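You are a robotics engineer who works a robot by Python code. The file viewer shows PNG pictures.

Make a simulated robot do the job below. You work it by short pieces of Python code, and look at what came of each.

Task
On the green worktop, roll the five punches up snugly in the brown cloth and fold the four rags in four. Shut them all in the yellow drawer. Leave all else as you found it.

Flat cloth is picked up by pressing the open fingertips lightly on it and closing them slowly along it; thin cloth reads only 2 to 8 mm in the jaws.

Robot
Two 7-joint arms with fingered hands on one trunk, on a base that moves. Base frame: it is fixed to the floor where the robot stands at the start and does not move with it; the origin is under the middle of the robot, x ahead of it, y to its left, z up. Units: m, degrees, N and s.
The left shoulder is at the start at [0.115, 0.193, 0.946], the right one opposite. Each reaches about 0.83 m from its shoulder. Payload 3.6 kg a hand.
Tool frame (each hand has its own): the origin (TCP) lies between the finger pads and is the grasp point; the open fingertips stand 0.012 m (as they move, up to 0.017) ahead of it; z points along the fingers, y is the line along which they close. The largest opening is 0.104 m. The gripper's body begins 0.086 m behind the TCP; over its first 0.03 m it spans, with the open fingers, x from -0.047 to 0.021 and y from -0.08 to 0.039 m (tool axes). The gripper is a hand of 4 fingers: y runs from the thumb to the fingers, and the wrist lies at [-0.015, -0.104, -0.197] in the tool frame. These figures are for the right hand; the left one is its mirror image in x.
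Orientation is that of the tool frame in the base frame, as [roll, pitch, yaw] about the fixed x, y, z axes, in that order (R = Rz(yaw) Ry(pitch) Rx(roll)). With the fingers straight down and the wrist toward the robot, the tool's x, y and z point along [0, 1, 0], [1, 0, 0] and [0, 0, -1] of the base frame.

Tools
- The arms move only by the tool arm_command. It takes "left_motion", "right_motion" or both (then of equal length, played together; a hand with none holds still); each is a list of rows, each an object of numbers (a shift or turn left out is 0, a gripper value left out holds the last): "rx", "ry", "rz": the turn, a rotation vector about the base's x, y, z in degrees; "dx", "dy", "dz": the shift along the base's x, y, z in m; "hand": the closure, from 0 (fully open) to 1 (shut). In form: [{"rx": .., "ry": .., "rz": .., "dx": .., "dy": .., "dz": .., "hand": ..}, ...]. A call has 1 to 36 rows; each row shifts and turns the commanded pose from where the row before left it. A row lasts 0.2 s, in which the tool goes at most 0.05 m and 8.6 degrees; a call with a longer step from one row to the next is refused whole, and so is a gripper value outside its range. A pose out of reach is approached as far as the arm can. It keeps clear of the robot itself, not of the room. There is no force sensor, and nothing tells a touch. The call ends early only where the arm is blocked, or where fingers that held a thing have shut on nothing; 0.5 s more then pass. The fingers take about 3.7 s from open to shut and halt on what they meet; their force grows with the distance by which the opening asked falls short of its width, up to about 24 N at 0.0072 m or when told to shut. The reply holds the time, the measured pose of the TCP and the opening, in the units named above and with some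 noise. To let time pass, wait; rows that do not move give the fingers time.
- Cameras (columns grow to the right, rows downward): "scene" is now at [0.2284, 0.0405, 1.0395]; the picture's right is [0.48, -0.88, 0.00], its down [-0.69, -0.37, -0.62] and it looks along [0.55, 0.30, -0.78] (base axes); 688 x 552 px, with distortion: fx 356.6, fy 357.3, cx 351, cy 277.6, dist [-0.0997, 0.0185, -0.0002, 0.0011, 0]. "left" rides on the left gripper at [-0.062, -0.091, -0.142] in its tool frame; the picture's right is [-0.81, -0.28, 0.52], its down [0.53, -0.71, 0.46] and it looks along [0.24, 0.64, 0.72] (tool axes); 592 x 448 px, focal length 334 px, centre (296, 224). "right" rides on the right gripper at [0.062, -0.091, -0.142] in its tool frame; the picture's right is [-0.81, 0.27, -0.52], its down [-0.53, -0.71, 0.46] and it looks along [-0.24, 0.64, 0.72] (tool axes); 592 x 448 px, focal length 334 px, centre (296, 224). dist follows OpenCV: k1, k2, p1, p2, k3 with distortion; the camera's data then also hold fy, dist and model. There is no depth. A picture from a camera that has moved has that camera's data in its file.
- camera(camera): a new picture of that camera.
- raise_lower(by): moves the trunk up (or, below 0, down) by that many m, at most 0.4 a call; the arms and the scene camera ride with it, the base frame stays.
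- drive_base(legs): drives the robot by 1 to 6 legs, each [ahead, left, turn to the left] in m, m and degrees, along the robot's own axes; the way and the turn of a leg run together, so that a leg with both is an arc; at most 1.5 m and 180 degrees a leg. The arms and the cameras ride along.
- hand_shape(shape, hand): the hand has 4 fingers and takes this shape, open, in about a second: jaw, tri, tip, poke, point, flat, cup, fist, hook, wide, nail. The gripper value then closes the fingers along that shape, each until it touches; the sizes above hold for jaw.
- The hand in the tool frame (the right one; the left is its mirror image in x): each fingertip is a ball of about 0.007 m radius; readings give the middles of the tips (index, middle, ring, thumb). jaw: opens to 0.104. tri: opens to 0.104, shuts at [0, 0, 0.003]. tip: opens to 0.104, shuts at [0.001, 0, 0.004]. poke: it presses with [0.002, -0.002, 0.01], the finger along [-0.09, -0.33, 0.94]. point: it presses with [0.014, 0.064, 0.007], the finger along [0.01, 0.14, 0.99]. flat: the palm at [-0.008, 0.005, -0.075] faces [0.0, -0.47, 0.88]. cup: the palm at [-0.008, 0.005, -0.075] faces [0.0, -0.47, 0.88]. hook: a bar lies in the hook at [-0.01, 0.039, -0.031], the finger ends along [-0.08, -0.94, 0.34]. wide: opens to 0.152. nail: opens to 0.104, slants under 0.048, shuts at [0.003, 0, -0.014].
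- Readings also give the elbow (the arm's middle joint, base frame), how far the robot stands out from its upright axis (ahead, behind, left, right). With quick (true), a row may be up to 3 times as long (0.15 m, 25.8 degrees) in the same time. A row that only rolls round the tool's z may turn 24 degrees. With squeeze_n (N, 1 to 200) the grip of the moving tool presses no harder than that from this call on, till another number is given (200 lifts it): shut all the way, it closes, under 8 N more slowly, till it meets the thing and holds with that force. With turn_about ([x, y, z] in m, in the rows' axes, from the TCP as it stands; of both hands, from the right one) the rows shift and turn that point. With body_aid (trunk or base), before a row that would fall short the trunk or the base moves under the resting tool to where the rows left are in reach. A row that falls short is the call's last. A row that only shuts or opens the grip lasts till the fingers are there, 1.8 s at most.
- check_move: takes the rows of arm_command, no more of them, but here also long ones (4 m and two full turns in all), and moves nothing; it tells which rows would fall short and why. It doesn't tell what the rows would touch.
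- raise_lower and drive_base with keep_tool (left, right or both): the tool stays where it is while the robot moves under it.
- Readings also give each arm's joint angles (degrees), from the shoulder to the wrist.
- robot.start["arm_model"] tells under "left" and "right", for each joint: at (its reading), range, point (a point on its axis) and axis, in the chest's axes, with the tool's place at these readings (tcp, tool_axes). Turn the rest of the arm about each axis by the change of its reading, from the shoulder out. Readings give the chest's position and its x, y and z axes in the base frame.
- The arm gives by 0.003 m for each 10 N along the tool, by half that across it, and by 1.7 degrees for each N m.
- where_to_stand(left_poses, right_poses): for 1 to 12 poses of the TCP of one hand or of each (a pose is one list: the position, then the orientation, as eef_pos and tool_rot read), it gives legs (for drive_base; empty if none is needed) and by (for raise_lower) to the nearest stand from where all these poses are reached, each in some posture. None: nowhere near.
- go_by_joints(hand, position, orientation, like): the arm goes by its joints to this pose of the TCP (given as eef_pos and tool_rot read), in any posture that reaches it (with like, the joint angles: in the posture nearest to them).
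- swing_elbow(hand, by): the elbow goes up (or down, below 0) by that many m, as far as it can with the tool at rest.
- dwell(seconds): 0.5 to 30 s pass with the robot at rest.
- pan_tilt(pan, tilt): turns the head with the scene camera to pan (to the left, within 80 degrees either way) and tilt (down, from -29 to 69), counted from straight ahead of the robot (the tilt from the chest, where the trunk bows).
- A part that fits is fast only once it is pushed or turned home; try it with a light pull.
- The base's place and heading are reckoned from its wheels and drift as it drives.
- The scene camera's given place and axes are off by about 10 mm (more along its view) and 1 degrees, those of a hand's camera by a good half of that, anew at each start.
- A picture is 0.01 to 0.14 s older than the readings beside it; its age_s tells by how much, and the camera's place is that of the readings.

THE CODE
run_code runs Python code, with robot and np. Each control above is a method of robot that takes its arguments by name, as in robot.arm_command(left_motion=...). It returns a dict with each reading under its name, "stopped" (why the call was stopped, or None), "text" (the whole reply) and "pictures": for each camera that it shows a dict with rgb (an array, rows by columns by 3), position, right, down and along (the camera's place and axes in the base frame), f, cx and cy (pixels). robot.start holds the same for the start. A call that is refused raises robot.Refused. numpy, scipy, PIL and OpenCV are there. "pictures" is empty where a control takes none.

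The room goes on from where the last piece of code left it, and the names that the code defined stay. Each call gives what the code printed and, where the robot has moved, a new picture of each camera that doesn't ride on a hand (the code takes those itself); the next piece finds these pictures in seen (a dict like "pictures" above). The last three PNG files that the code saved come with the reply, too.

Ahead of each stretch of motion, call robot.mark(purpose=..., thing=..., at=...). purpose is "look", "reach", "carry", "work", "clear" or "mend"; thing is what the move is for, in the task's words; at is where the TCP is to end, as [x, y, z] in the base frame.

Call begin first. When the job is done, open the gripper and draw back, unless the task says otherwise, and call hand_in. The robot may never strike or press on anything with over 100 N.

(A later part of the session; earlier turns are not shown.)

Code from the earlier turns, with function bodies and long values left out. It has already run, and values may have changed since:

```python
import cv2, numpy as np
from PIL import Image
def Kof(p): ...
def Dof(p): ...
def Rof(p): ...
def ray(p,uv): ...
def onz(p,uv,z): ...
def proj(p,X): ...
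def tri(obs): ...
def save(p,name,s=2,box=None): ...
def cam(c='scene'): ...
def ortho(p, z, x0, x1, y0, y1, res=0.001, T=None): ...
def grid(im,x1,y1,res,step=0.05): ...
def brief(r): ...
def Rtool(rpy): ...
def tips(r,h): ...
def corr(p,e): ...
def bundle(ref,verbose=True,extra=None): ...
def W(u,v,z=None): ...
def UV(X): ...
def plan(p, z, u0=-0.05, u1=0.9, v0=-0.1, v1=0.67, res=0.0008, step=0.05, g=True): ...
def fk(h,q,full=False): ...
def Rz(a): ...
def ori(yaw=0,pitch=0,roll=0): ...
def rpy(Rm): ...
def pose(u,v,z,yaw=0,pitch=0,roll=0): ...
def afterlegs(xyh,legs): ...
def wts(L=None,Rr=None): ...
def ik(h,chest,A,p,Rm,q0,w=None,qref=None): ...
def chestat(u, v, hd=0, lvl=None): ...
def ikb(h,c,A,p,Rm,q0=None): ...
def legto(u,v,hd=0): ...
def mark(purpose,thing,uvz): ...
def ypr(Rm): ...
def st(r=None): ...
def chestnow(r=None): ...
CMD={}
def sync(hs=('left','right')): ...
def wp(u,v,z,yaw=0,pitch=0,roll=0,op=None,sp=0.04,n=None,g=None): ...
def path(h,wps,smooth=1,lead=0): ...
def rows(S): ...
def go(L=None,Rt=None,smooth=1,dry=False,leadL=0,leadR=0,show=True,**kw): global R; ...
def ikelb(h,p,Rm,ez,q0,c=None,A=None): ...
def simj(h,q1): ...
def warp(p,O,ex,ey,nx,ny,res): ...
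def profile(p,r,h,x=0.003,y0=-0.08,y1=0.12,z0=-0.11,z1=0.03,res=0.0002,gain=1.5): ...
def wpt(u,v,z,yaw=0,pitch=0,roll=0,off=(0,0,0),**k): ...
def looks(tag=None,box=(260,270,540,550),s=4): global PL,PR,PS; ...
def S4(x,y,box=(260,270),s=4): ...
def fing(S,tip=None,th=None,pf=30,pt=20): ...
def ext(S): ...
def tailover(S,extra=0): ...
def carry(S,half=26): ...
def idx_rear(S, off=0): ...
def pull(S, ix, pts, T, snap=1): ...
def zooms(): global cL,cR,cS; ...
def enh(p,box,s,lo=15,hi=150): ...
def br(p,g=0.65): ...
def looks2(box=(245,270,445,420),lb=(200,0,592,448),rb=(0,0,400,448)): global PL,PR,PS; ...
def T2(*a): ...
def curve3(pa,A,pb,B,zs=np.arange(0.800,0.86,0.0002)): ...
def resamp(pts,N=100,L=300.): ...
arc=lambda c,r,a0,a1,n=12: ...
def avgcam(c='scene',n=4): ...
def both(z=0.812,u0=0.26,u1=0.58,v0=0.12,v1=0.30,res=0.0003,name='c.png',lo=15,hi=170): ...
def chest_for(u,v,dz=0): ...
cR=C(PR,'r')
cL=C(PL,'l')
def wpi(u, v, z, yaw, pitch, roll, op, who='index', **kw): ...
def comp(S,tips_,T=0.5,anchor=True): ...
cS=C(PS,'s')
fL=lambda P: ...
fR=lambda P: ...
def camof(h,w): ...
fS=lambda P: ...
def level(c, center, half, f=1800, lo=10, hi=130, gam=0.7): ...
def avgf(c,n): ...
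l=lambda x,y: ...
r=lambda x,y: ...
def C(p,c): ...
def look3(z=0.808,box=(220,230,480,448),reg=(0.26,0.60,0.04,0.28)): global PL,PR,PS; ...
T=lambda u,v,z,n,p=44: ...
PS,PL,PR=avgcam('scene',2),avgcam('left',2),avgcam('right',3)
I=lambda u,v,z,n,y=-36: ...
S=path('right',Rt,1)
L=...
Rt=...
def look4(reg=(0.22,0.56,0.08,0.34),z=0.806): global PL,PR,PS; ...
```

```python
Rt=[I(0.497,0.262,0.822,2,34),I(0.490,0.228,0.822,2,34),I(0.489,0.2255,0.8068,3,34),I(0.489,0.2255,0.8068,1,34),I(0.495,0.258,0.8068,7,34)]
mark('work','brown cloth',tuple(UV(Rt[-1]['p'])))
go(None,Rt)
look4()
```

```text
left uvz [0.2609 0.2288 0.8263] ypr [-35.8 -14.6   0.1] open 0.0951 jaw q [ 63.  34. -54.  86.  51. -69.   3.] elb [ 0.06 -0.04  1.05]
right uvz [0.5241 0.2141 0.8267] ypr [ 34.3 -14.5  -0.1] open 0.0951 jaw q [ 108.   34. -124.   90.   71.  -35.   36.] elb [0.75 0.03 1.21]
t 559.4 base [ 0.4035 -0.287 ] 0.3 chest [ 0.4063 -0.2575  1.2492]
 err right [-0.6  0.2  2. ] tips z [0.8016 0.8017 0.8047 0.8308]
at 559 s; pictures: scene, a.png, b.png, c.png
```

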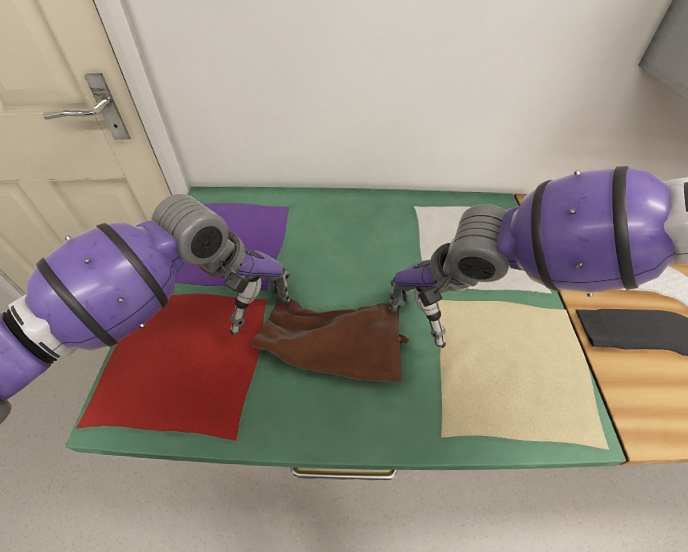

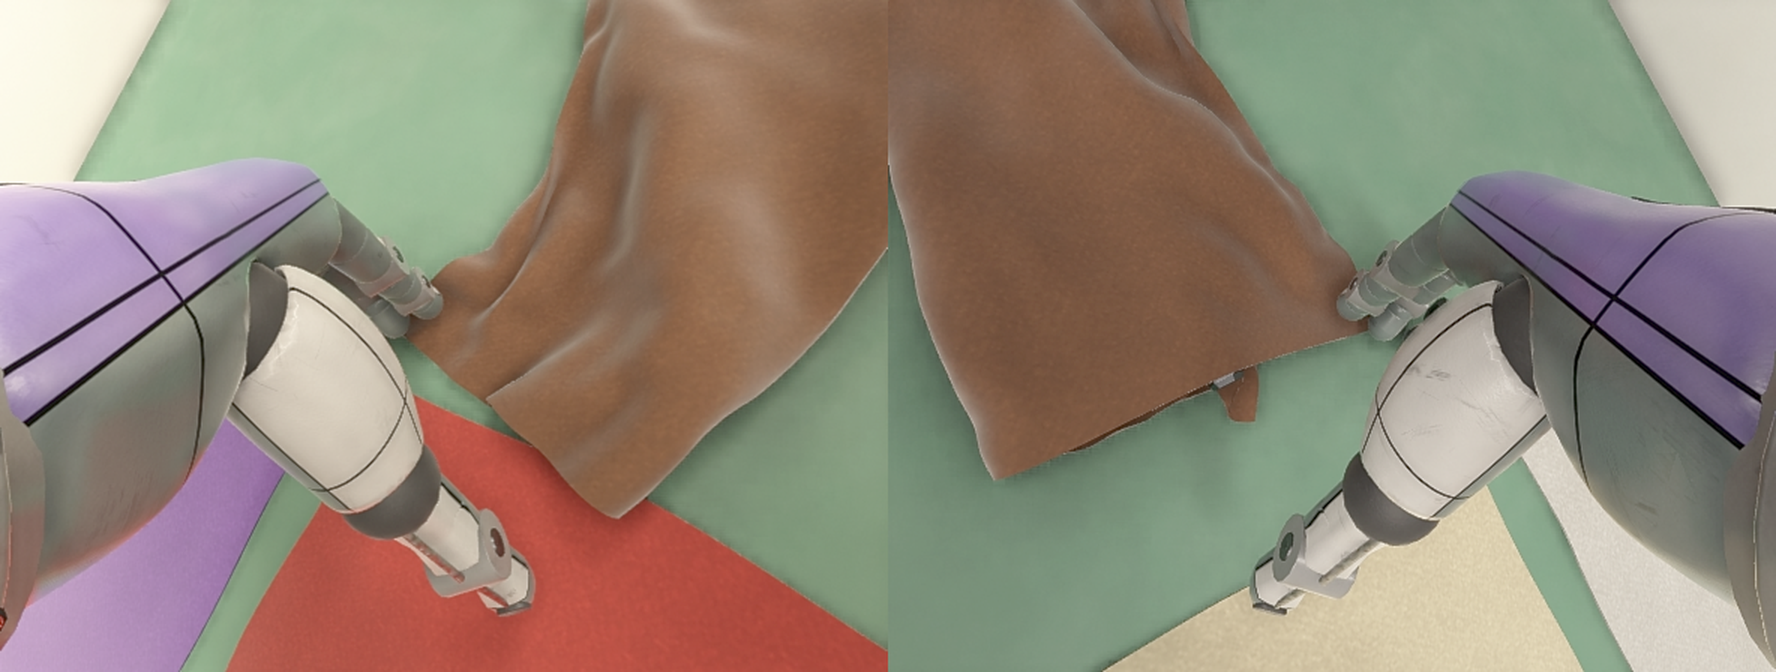

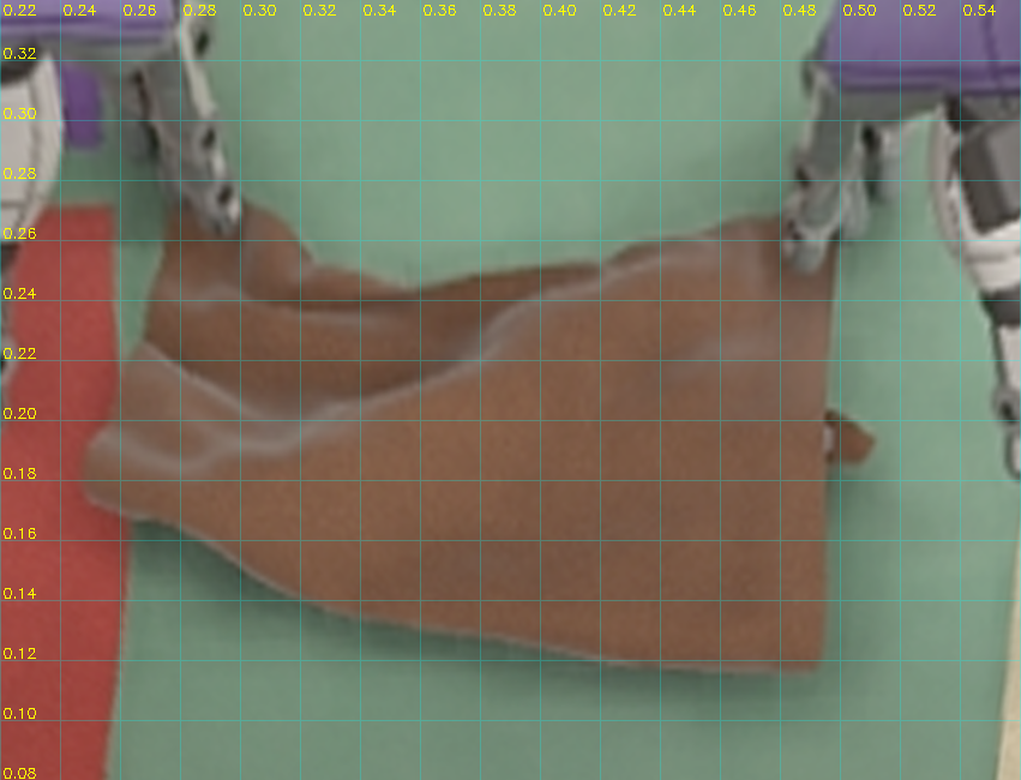

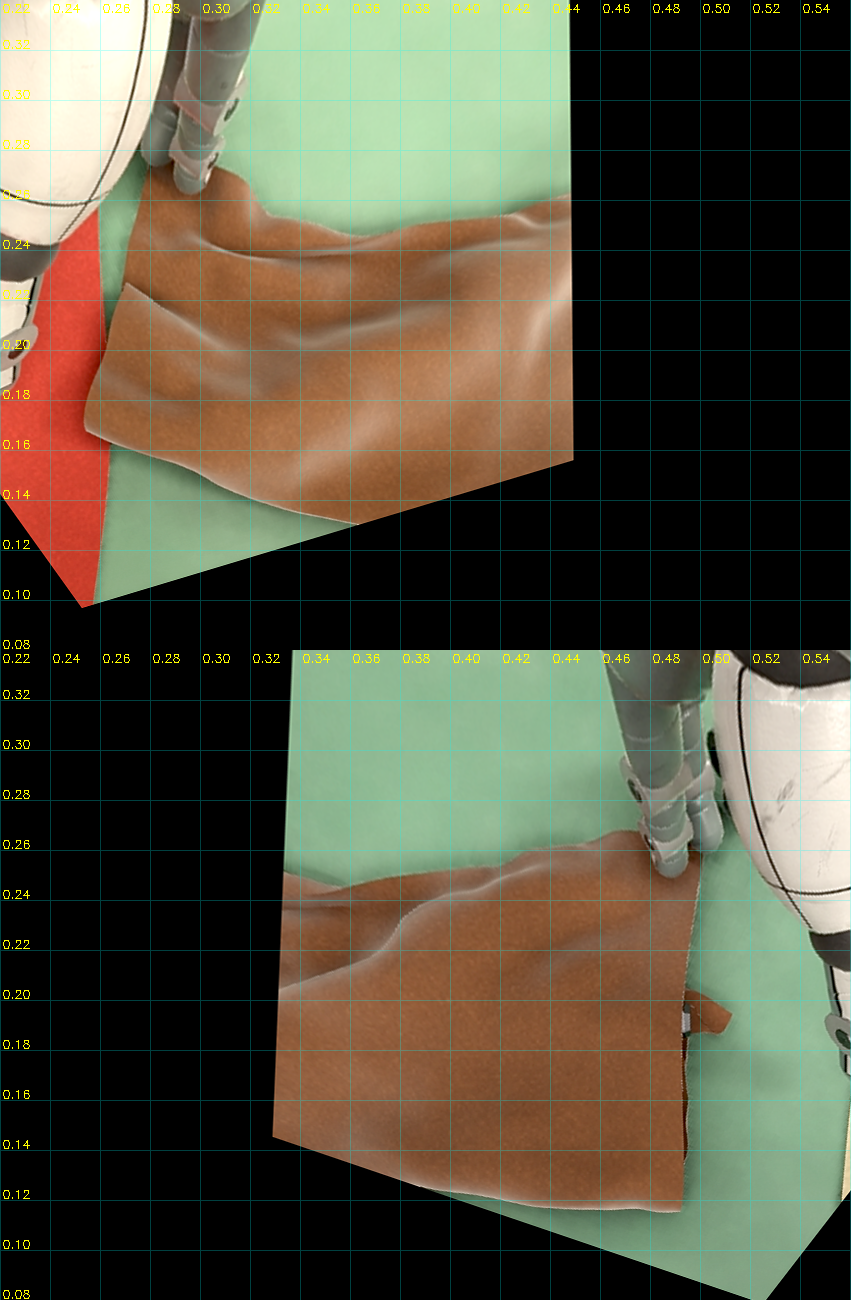

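```python
for h in ('left','right'):
    g=CMD[h][2];sync([h]);CMD[h][2]=g
mark('mend','brown cloth',(0.405,0.243,0.85))
L=[I(0.291,0.272,0.83,2),wp(0.33,0.25,0.875,-60,-5,0,g=0,n=4)]
Rt=[I(0.495,0.258,0.83,2,34),wp(0.56,0.20,0.875,55,8,0,op=0.07,n=4)]
go(L,Rt,show=False)
R=robot.hand_shape(shape='tip',hand='left');sync(['left']);CMD['left'][2]=0
L=[wp(0.402,0.243,0.850,-86,0.8,0,op=0.036,n=9)]
Rt=[T(0.56,0.17,0.84,9,44)]
go(L,Rt)
look4()
```

```text
left uvz [0.4019 0.2427 0.8505] ypr [-86.2   0.8  -0.2] open 0.0383 tip q [ 71.  18. -54.  67.  78. -68. -56.] elb [0.14 0.   1.06]
right uvz [0.5394 0.1712 0.8628] ypr [86.  43.6  0.3] open 0.0496 jaw q [  53.   44.  -51.   67.  144.  -69. -108.] elb [ 0.8  -0.09  1.05]
t 565.7 base [ 0.4035 -0.287 ] 0.3 chest [ 0.4063 -0.2571  1.249 ]
 err left [-0.1 -0.3  0.5] tips z [0.8397 0.8904 0.8994 0.8408]
 err right [-0.1 -0.2 -1.9] tips z [0.8747 0.8749 0.8772 0.8306]
at 566 s; pictures: scene, a.png, b.png, c.png
```

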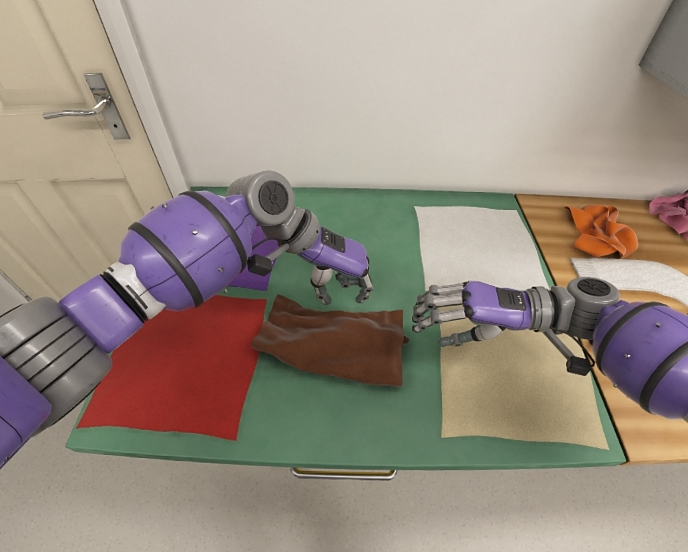

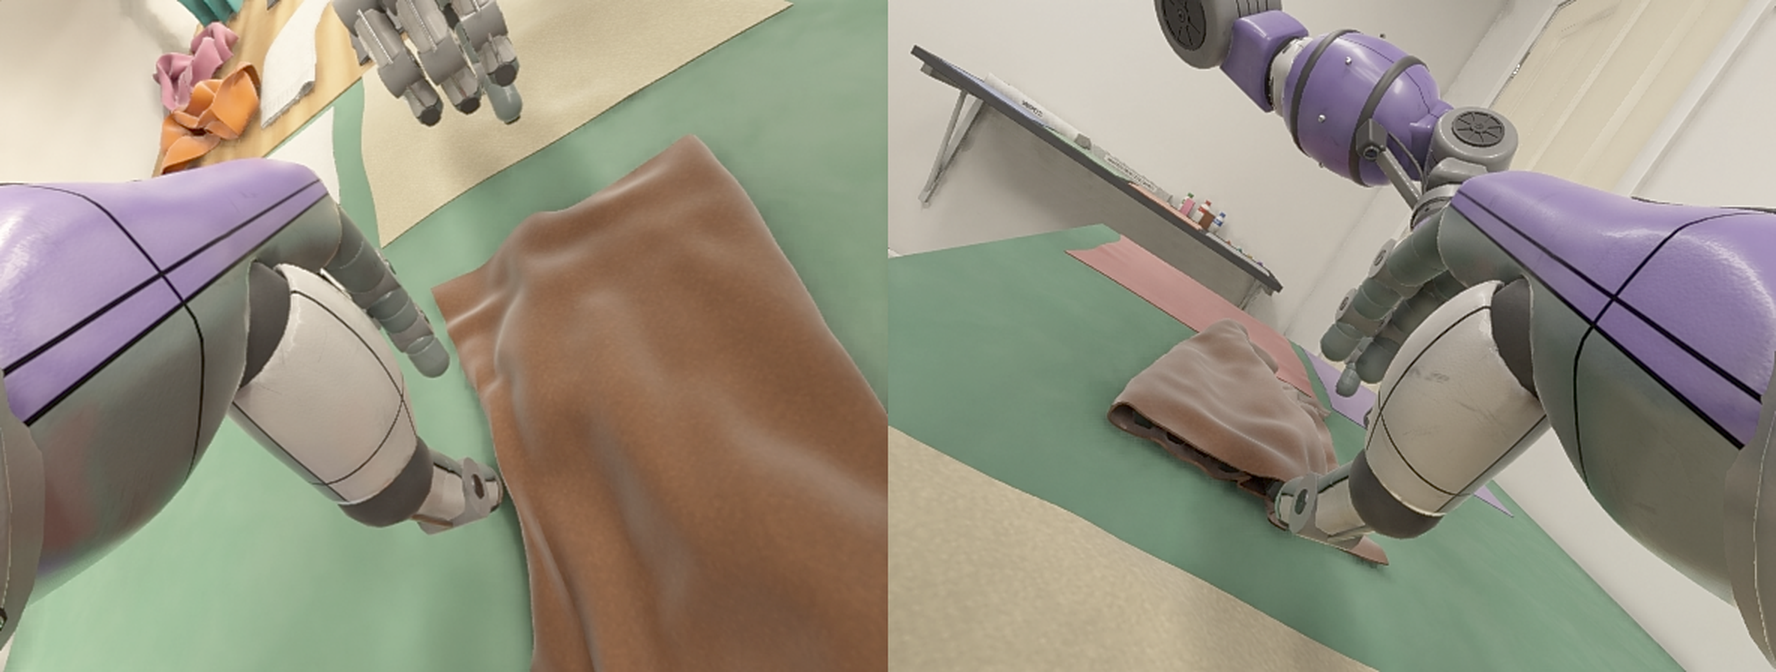

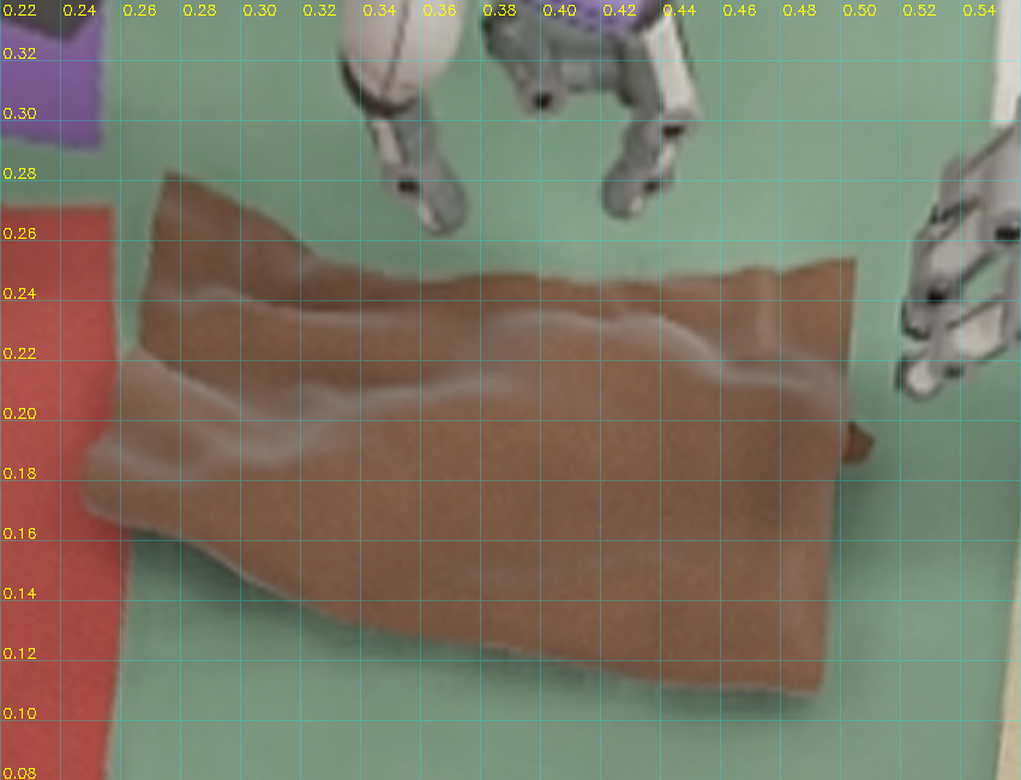

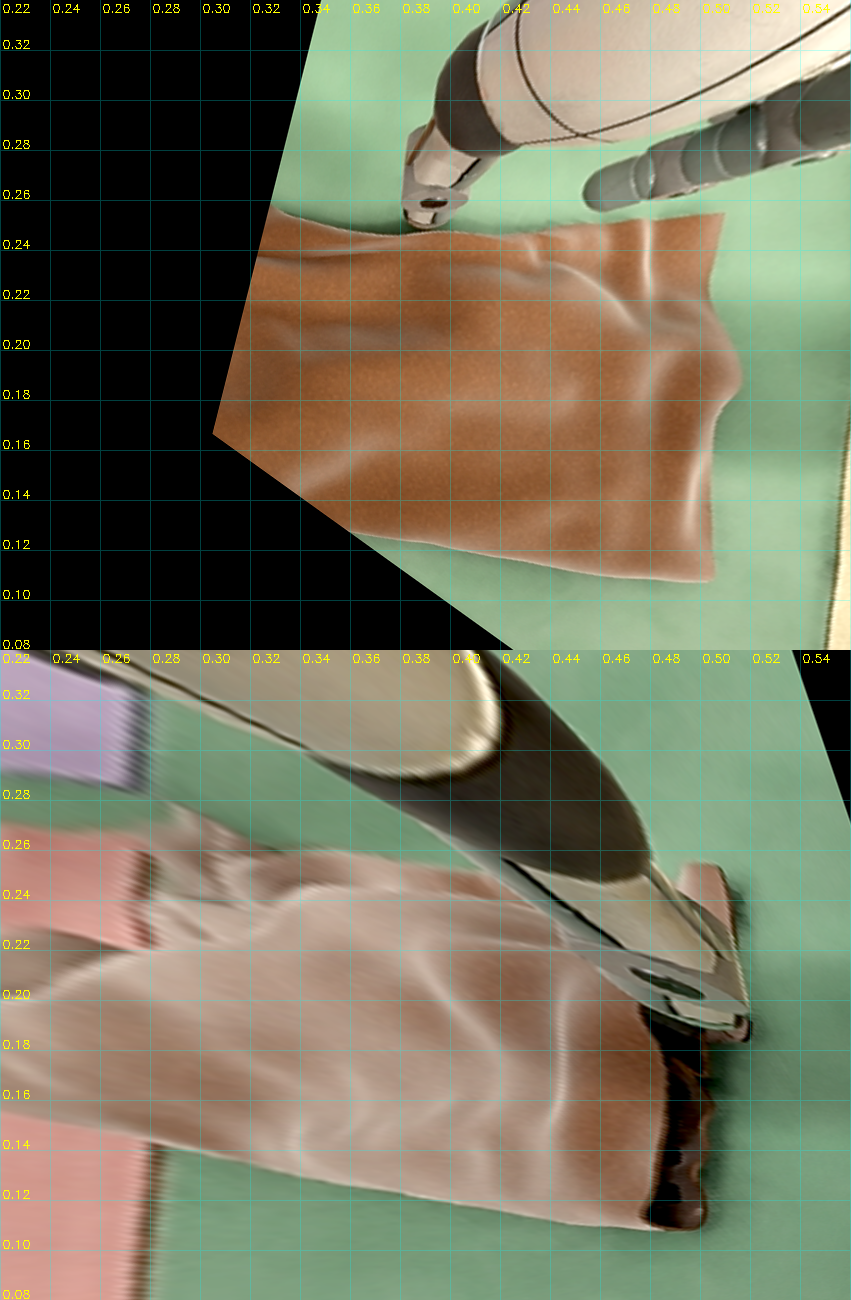

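```python
mark('mend','brown cloth',(0.412,0.238,0.812))
L=[wp(0.403,0.238,0.826,-88,0.8,0,op=0.034,n=2),wp(0.403,0.238,0.812,-88,0.8,0,op=0.034,n=3),wp(0.403,0.238,0.812,-88,0.8,0,op=0.034,n=1),wp(0.411,0.238,0.812,-88,0.8,0,g=1,n=11)]
go(L,None,squeeze_n=4)
go([wp(0.411,0.232,0.835,-88,0.8,0,g=1,n=3),wp(0.411,0.205,0.875,-88,0,0,g=1,n=3)],None,squeeze_n=7)
look4()
```

```text
left uvz [0.41   0.2388 0.8122] ypr [-88.    0.8  -0.1] open 0.0148 tip q [ 69.  14. -55.  60.  78. -65. -62.] elb [0.16 0.   1.05]
right uvz [0.5395 0.1714 0.8629] ypr [85.9 43.5  0.3] open 0.0496 jaw q [  54.   44.  -51.   67.  144.  -68. -108.] elb [ 0.8  -0.09  1.05]
t 569.6 base [ 0.4035 -0.287 ] 0.3 chest [ 0.4063 -0.2571  1.2489]
 err left [-1.   0.8  0.2] tips z [0.803  0.8603 0.8671 0.8031]
left uvz [0.4105 0.2055 0.8751] ypr [-88.    0.2  -0.3] open 0.0122 tip q [ 69.  22. -56.  81.  76. -70. -46.] elb [ 0.12 -0.01  1.06]
right uvz [0.5395 0.1715 0.8628] ypr [85.9 43.5  0.1] open 0.0496 jaw q [  54.   44.  -51.   67.  144.  -68. -108.] elb [ 0.8  -0.09  1.05]
t 571.3 base [ 0.4035 -0.287 ] 0.3 chest [ 0.4064 -0.2569  1.2491]
 err left [-0.5  0.5  0.1] tips z [0.8668 0.927  0.9343 0.8677]
at 571 s; pictures: scene, a.png, b.png, c.png
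```

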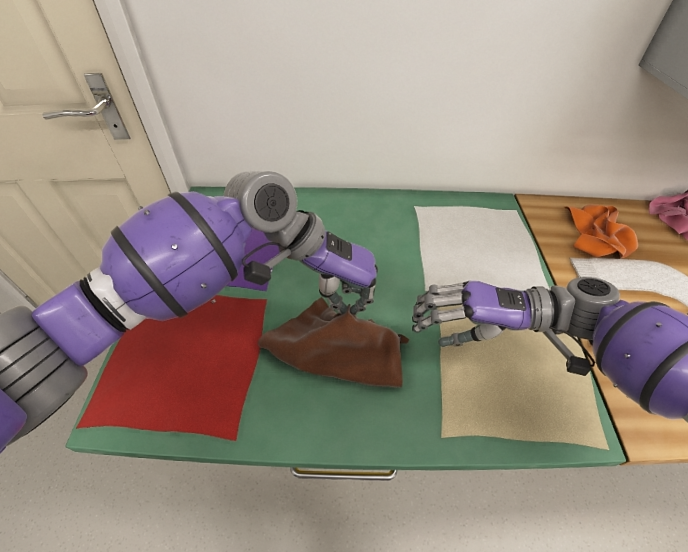

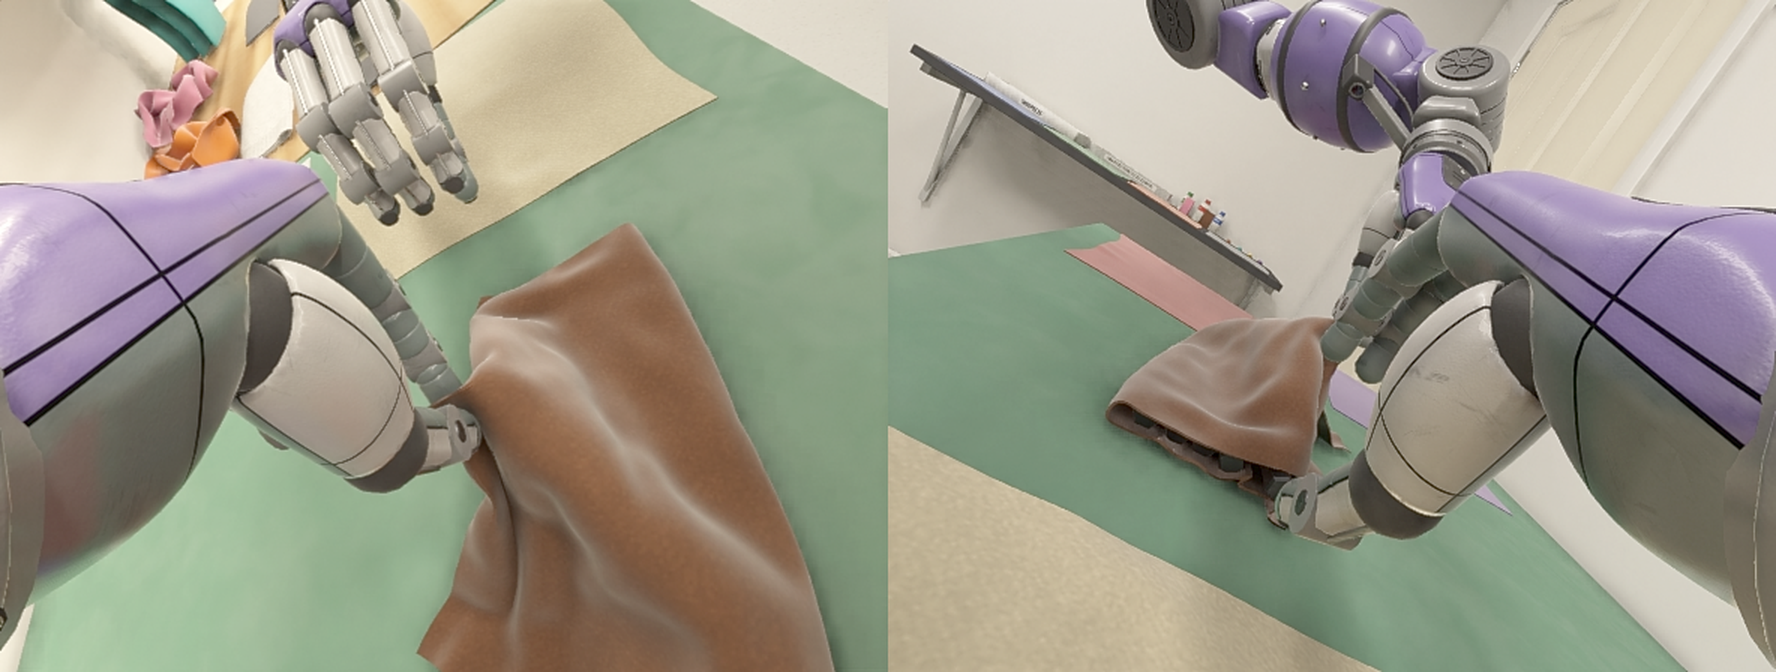

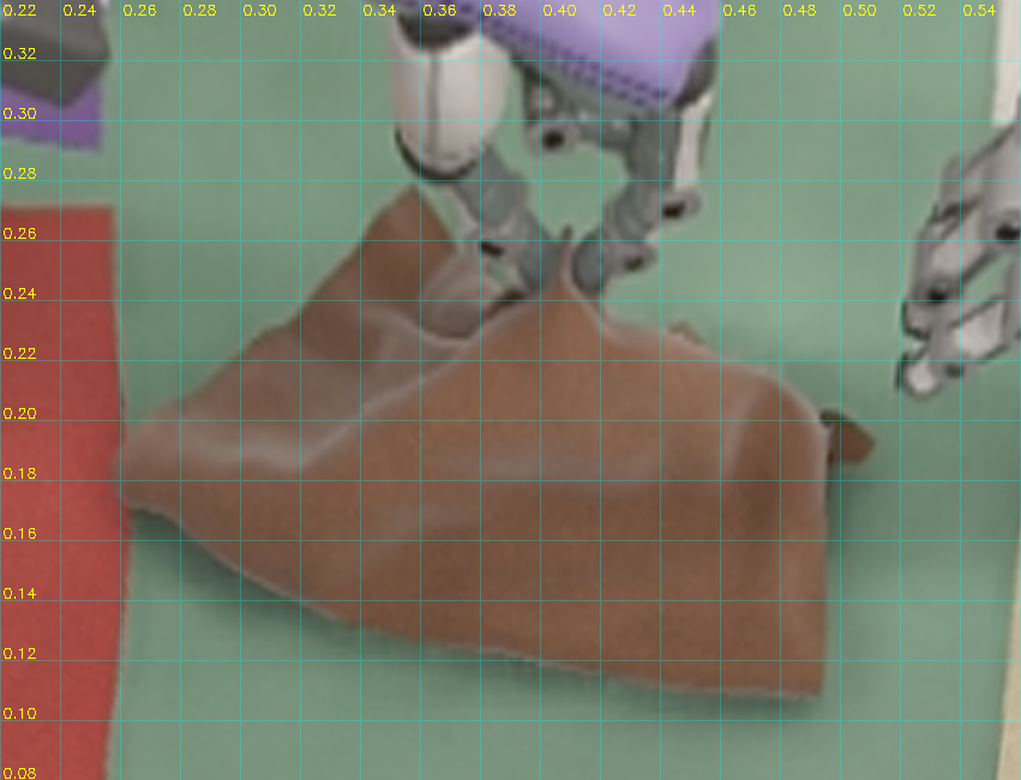

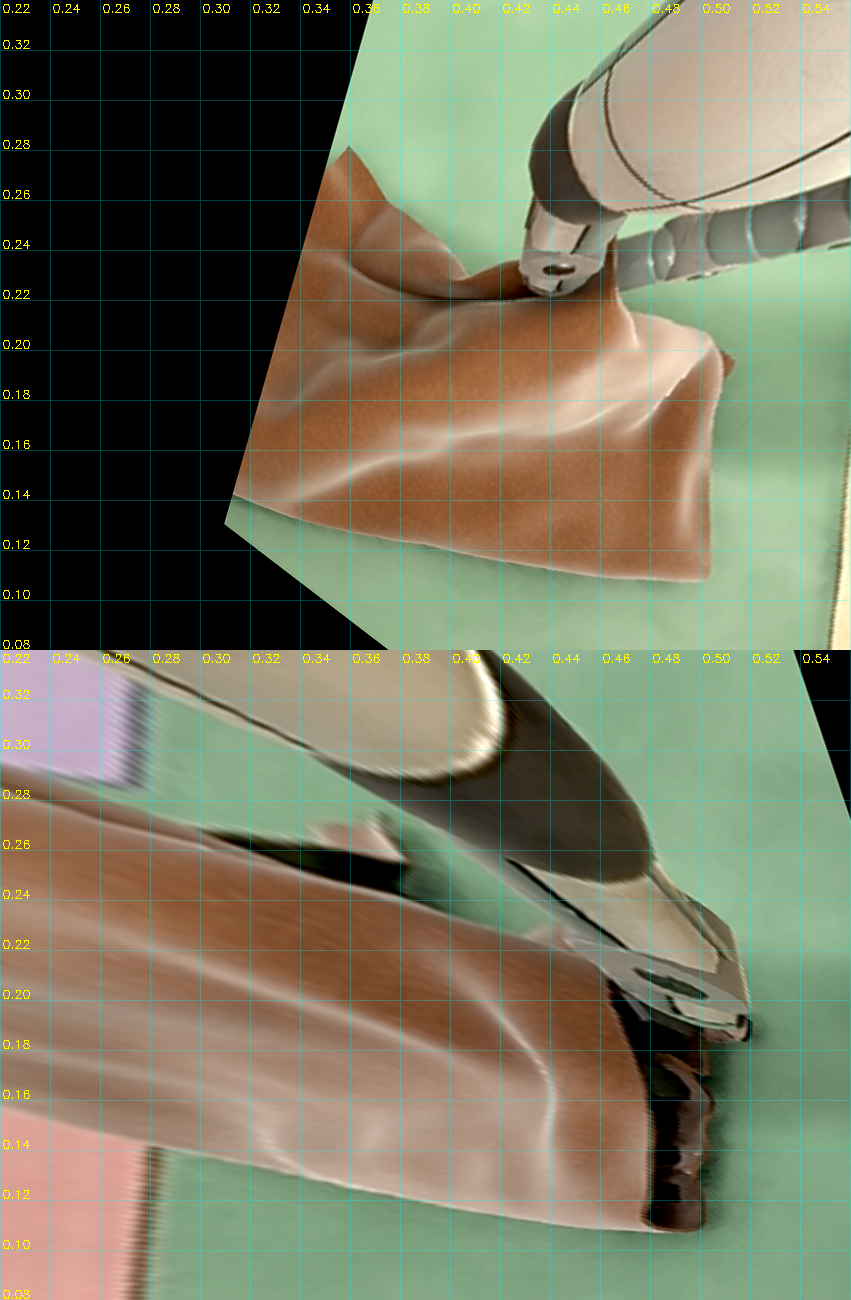

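```python
mark('mend','brown cloth',(0.411,0.045,0.928))
L=[wp(0.411,0.175,0.925,-86,0,0,g=1,n=3),wp(0.411,0.115,0.948,-82,0,0,g=1,n=3),wp(0.411,0.045,0.928,-78,0,0,g=1,n=4)]
go(L,None,squeeze_n=7)
look4()
save(enh(PR,(100,150,420,420),3.6,5,140),'c.png',1)
```

```text
left uvz [0.4107 0.0454 0.9282] ypr [-78.4   0.1   0.1] open 0.0122 tip q [ 59.  37. -58. 128.  59. -73.  -5.] elb [ 0.05 -0.06  1.04]
right uvz [0.5396 0.1716 0.8629] ypr [85.9 43.5  0.1] open 0.0496 jaw q [  54.   44.  -51.   67.  144.  -68. -108.] elb [ 0.8  -0.09  1.05]
t 573.7 base [ 0.4035 -0.287 ] 0.3 chest [ 0.4064 -0.2569  1.249 ]
 err left [-0.3  0.4  0.2] tips z [0.9185 0.9801 0.9872 0.9208]
at 575 s; pictures: scene, a.png, b.png, c.png
```

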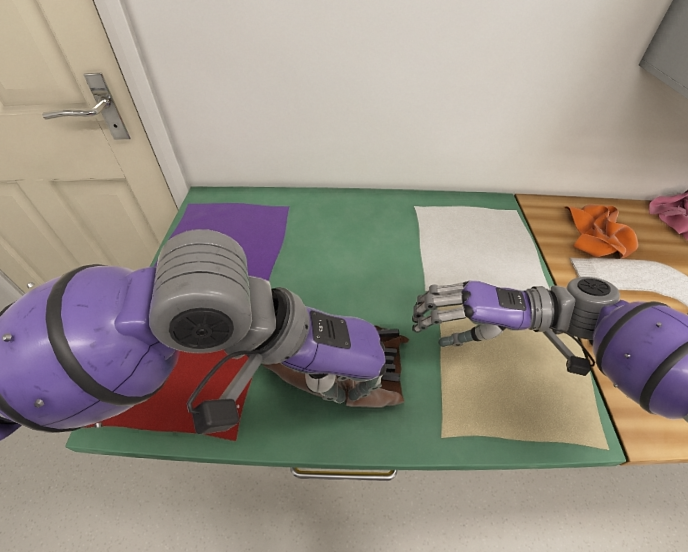

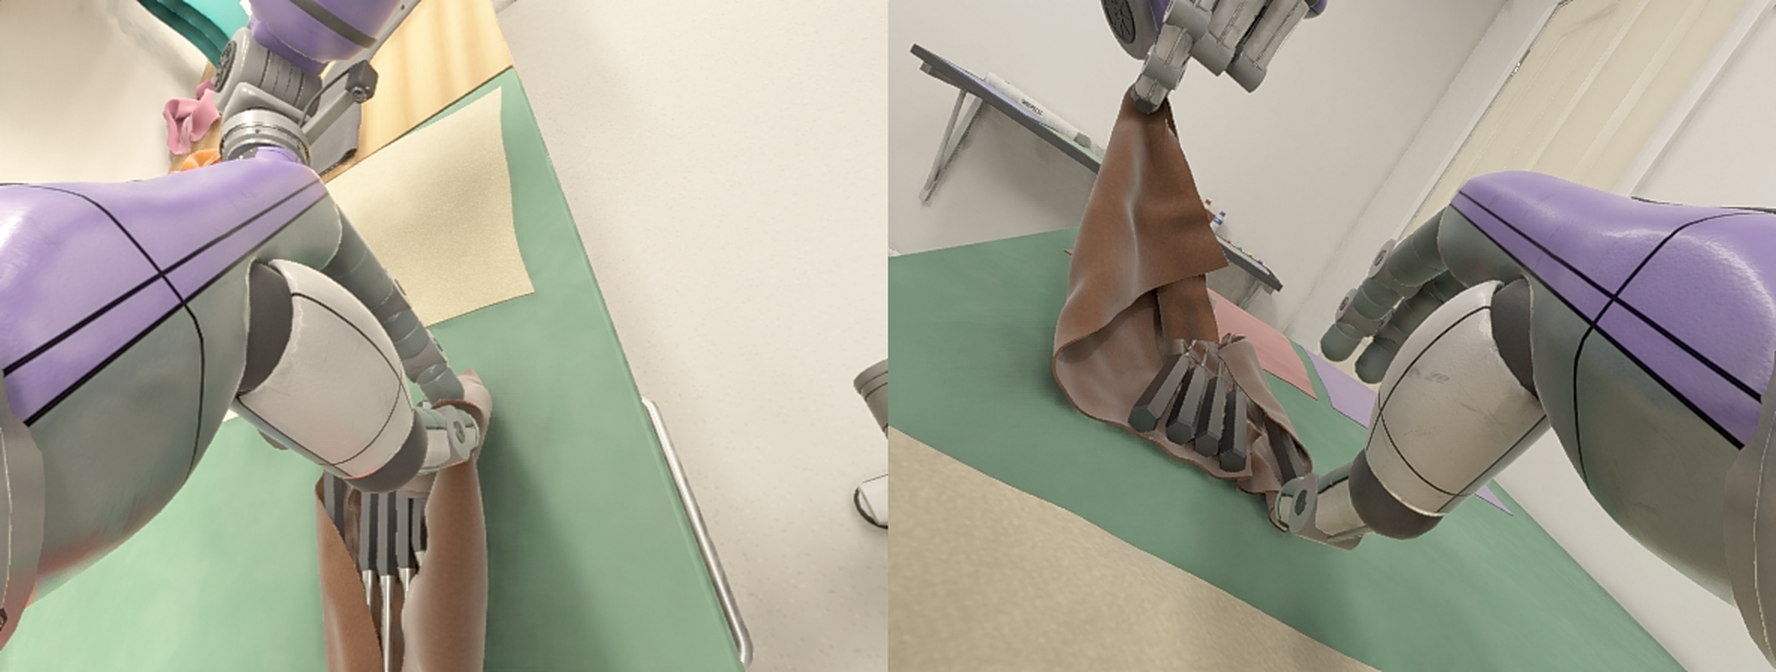

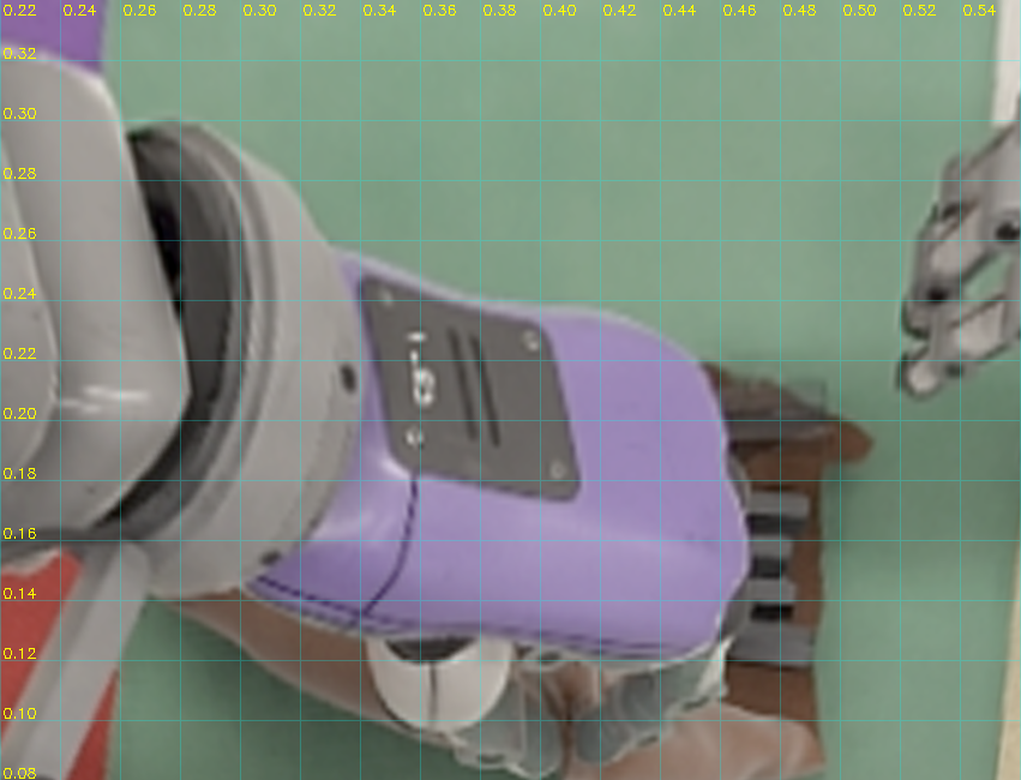

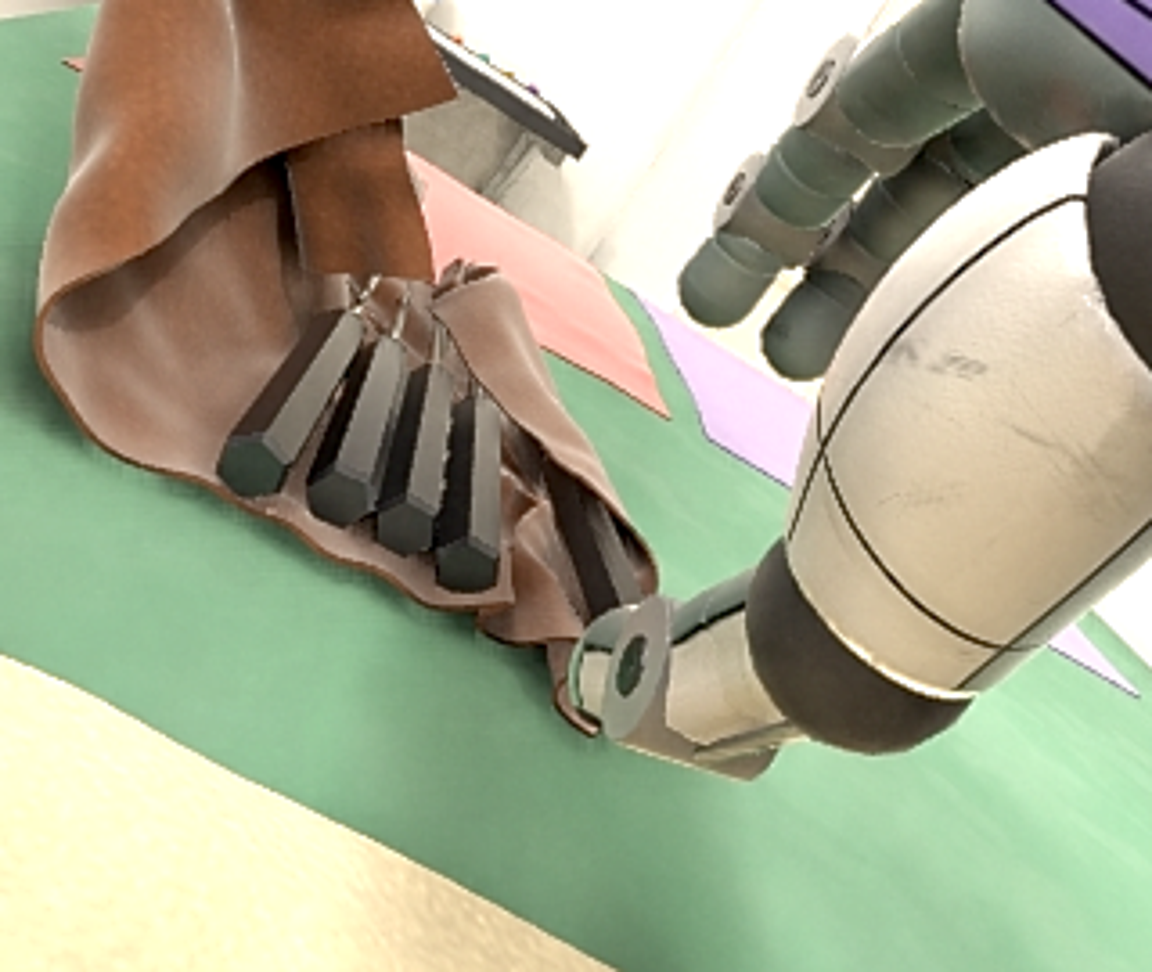

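```python
PS,PL,PR=avgcam('scene',3),avgcam('left',3),avgcam('right',4);zooms()
save(plan(br(cL),0.809,0.30,0.54,0.07,0.25,res=0.00022,step=0.02),'a.png',1)
Image.fromarray(level(cR,W(0.44,0.16,0.815),(600,330),f=2100,lo=5,hi=140)).save('b.png')
save(enh(PS,(360,310,430,400),12,5,120),'c.png',1)
for n,p in [('1',(250,465)),('2',(338,497)),('3',(404,528)),('4',(467,565))]:
    print(n,UV(onz(cR,(100+p[0]/3.6-0.36,150+p[1]/3.6-0.36),0.8085)[0]))
```

```text
1 [0.4907 0.1214 0.8085]
2 [0.486  0.1385 0.8085]
3 [0.4851 0.1524 0.8085]
4 [0.4872 0.1662 0.8085]
at 575 s; pictures: a.png, b.png, c.png
```

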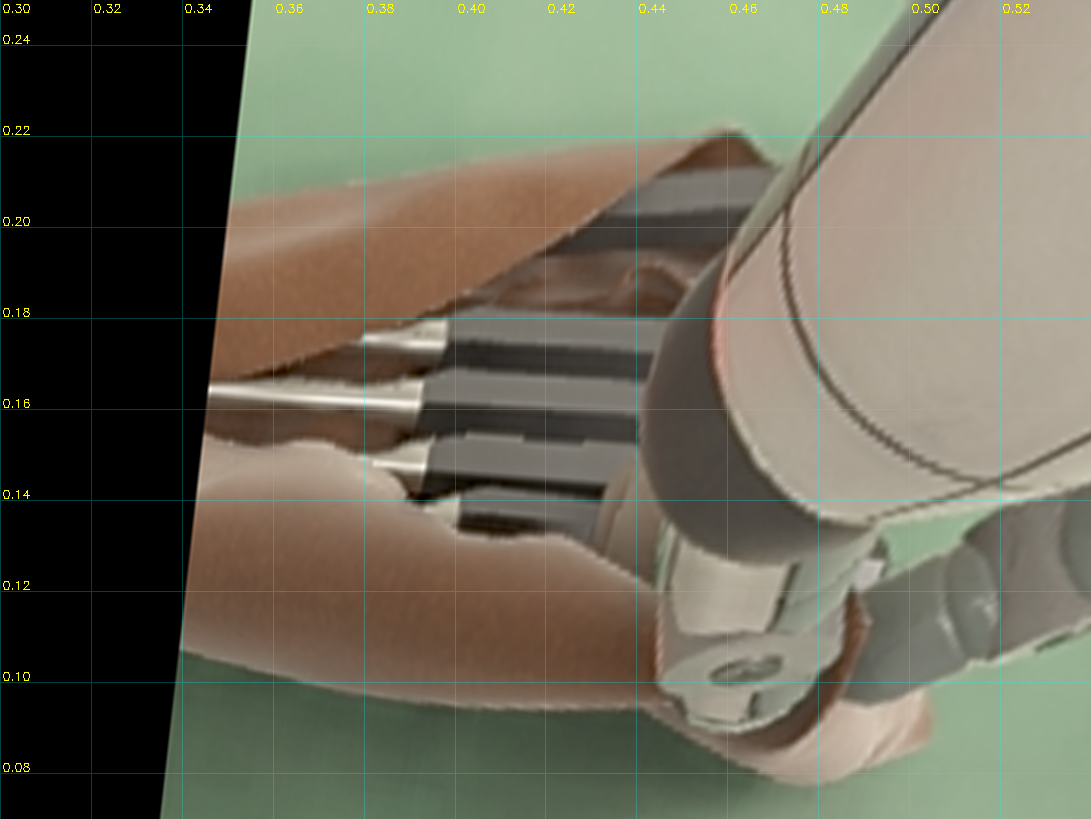

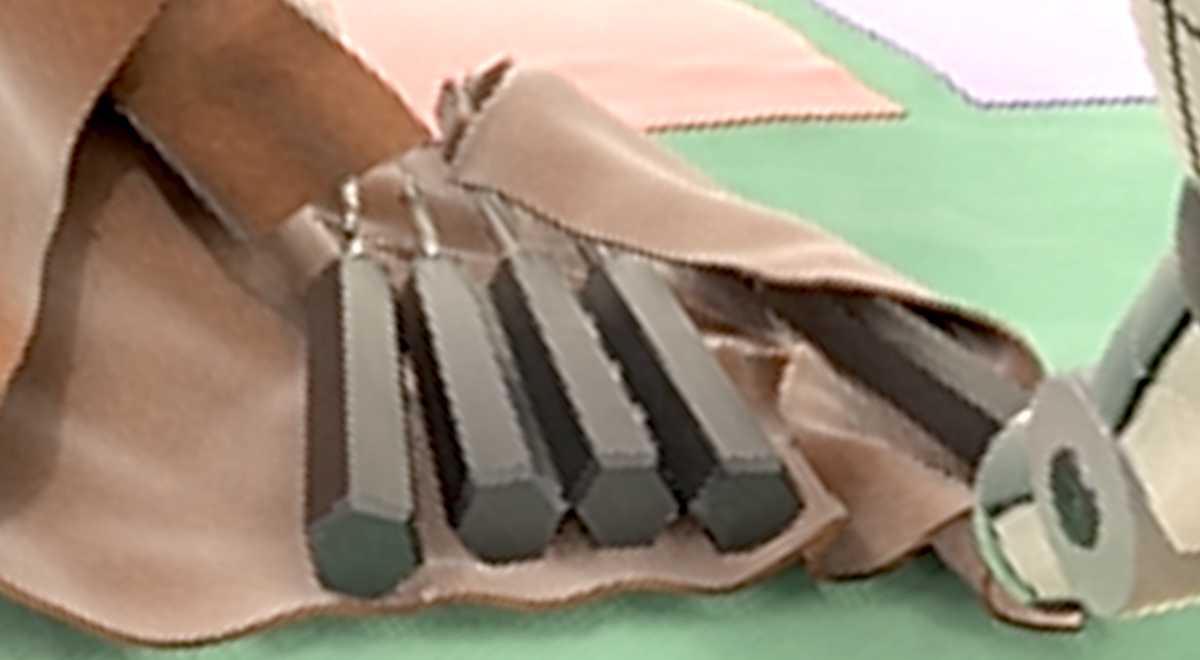

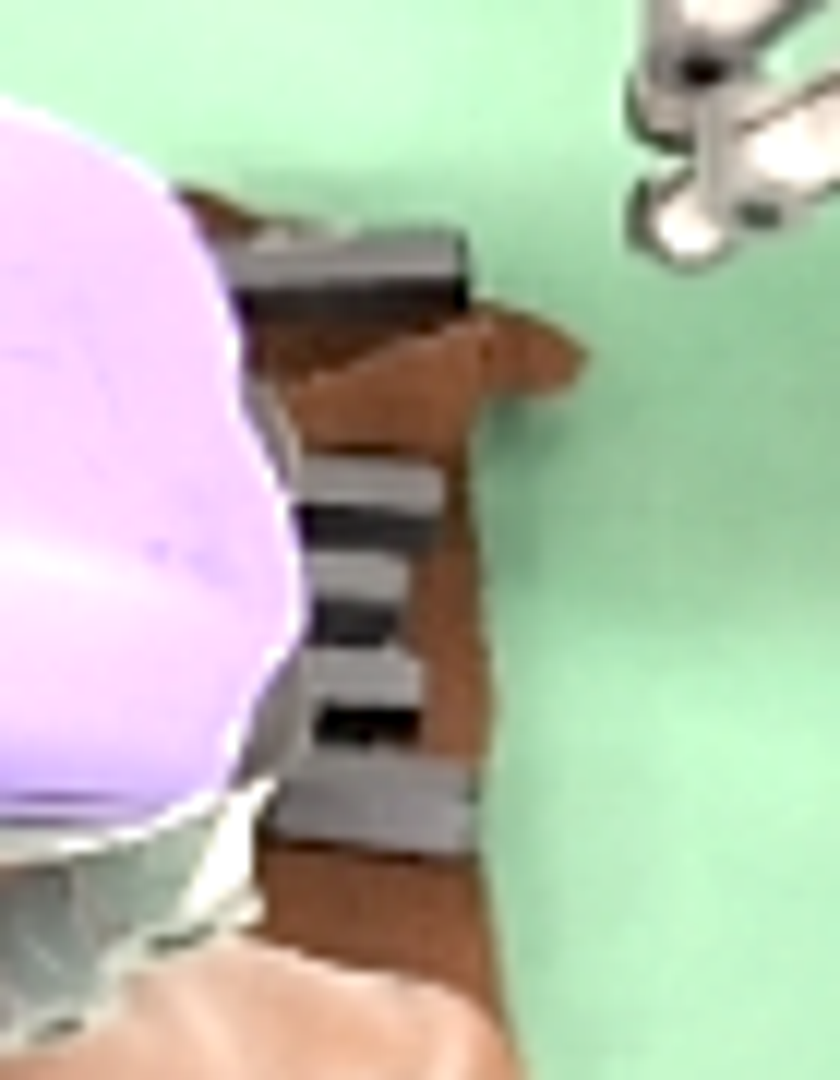

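```python
g=CMD['right'][2];sync(['right']);CMD['right'][2]=g
T3=lambda u,v,z,n,p=42:wpi(u,v,z,86,p,0,0.03,who='thumb',n=n)
mark('mend','punches',tuple(UV(T3(0.467,0.169,0.8128,1)['p'])))
Rt=[T3(0.52,0.135,0.825,3),T3(0.503,0.1205,0.8135,2),T3(0.497,0.121,0.8128,1),T3(0.467,0.1265,0.8128,4),
    T3(0.498,0.127,0.816,2),T3(0.497,0.137,0.8135,1),T3(0.492,0.138,0.8128,1),T3(0.467,0.1408,0.8128,4),
    T3(0.497,0.140,0.816,2),T3(0.496,0.151,0.8135,1),T3(0.491,0.152,0.8128,1),T3(0.467,0.1545,0.8128,4),
    T3(0.499,0.154,0.816,2),T3(0.498,0.165,0.814,1),T3(0.493,0.166,0.8132,1),T3(0.467,0.1685,0.8132,4)]
go(None,Rt,smooth=0,squeeze_n=7)
look4()
save(enh(PR,(100,150,420,420),3.6,5,140),'c.png',1)
save(plan(br(cL),0.809,0.30,0.54,0.07,0.25,res=0.00022,step=0.02),'b.png',1)
```

```text
left uvz [0.4107 0.0448 0.9281] ypr [-78.    0.1   0.1] open 0.0122 tip q [ 59.  37. -58. 129.  58. -73.  -4.] elb [ 0.05 -0.06  1.04]
right uvz [0.4534 0.1693 0.8304] ypr [86.  42.1 -0.4] open 0.0319 jaw q [  52.   34.  -52.   67.  136.  -60. -105.] elb [ 0.75 -0.08  1.02]
t 582.2 base [ 0.4035 -0.287 ] 0.3 chest [ 0.4063 -0.2567  1.2485]
 err right [ 0.4 -0.1 -0.1] tips z [0.8356 0.8358 0.838  0.8063]
at 582 s; pictures: scene, a.png, c.png, b.png
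```

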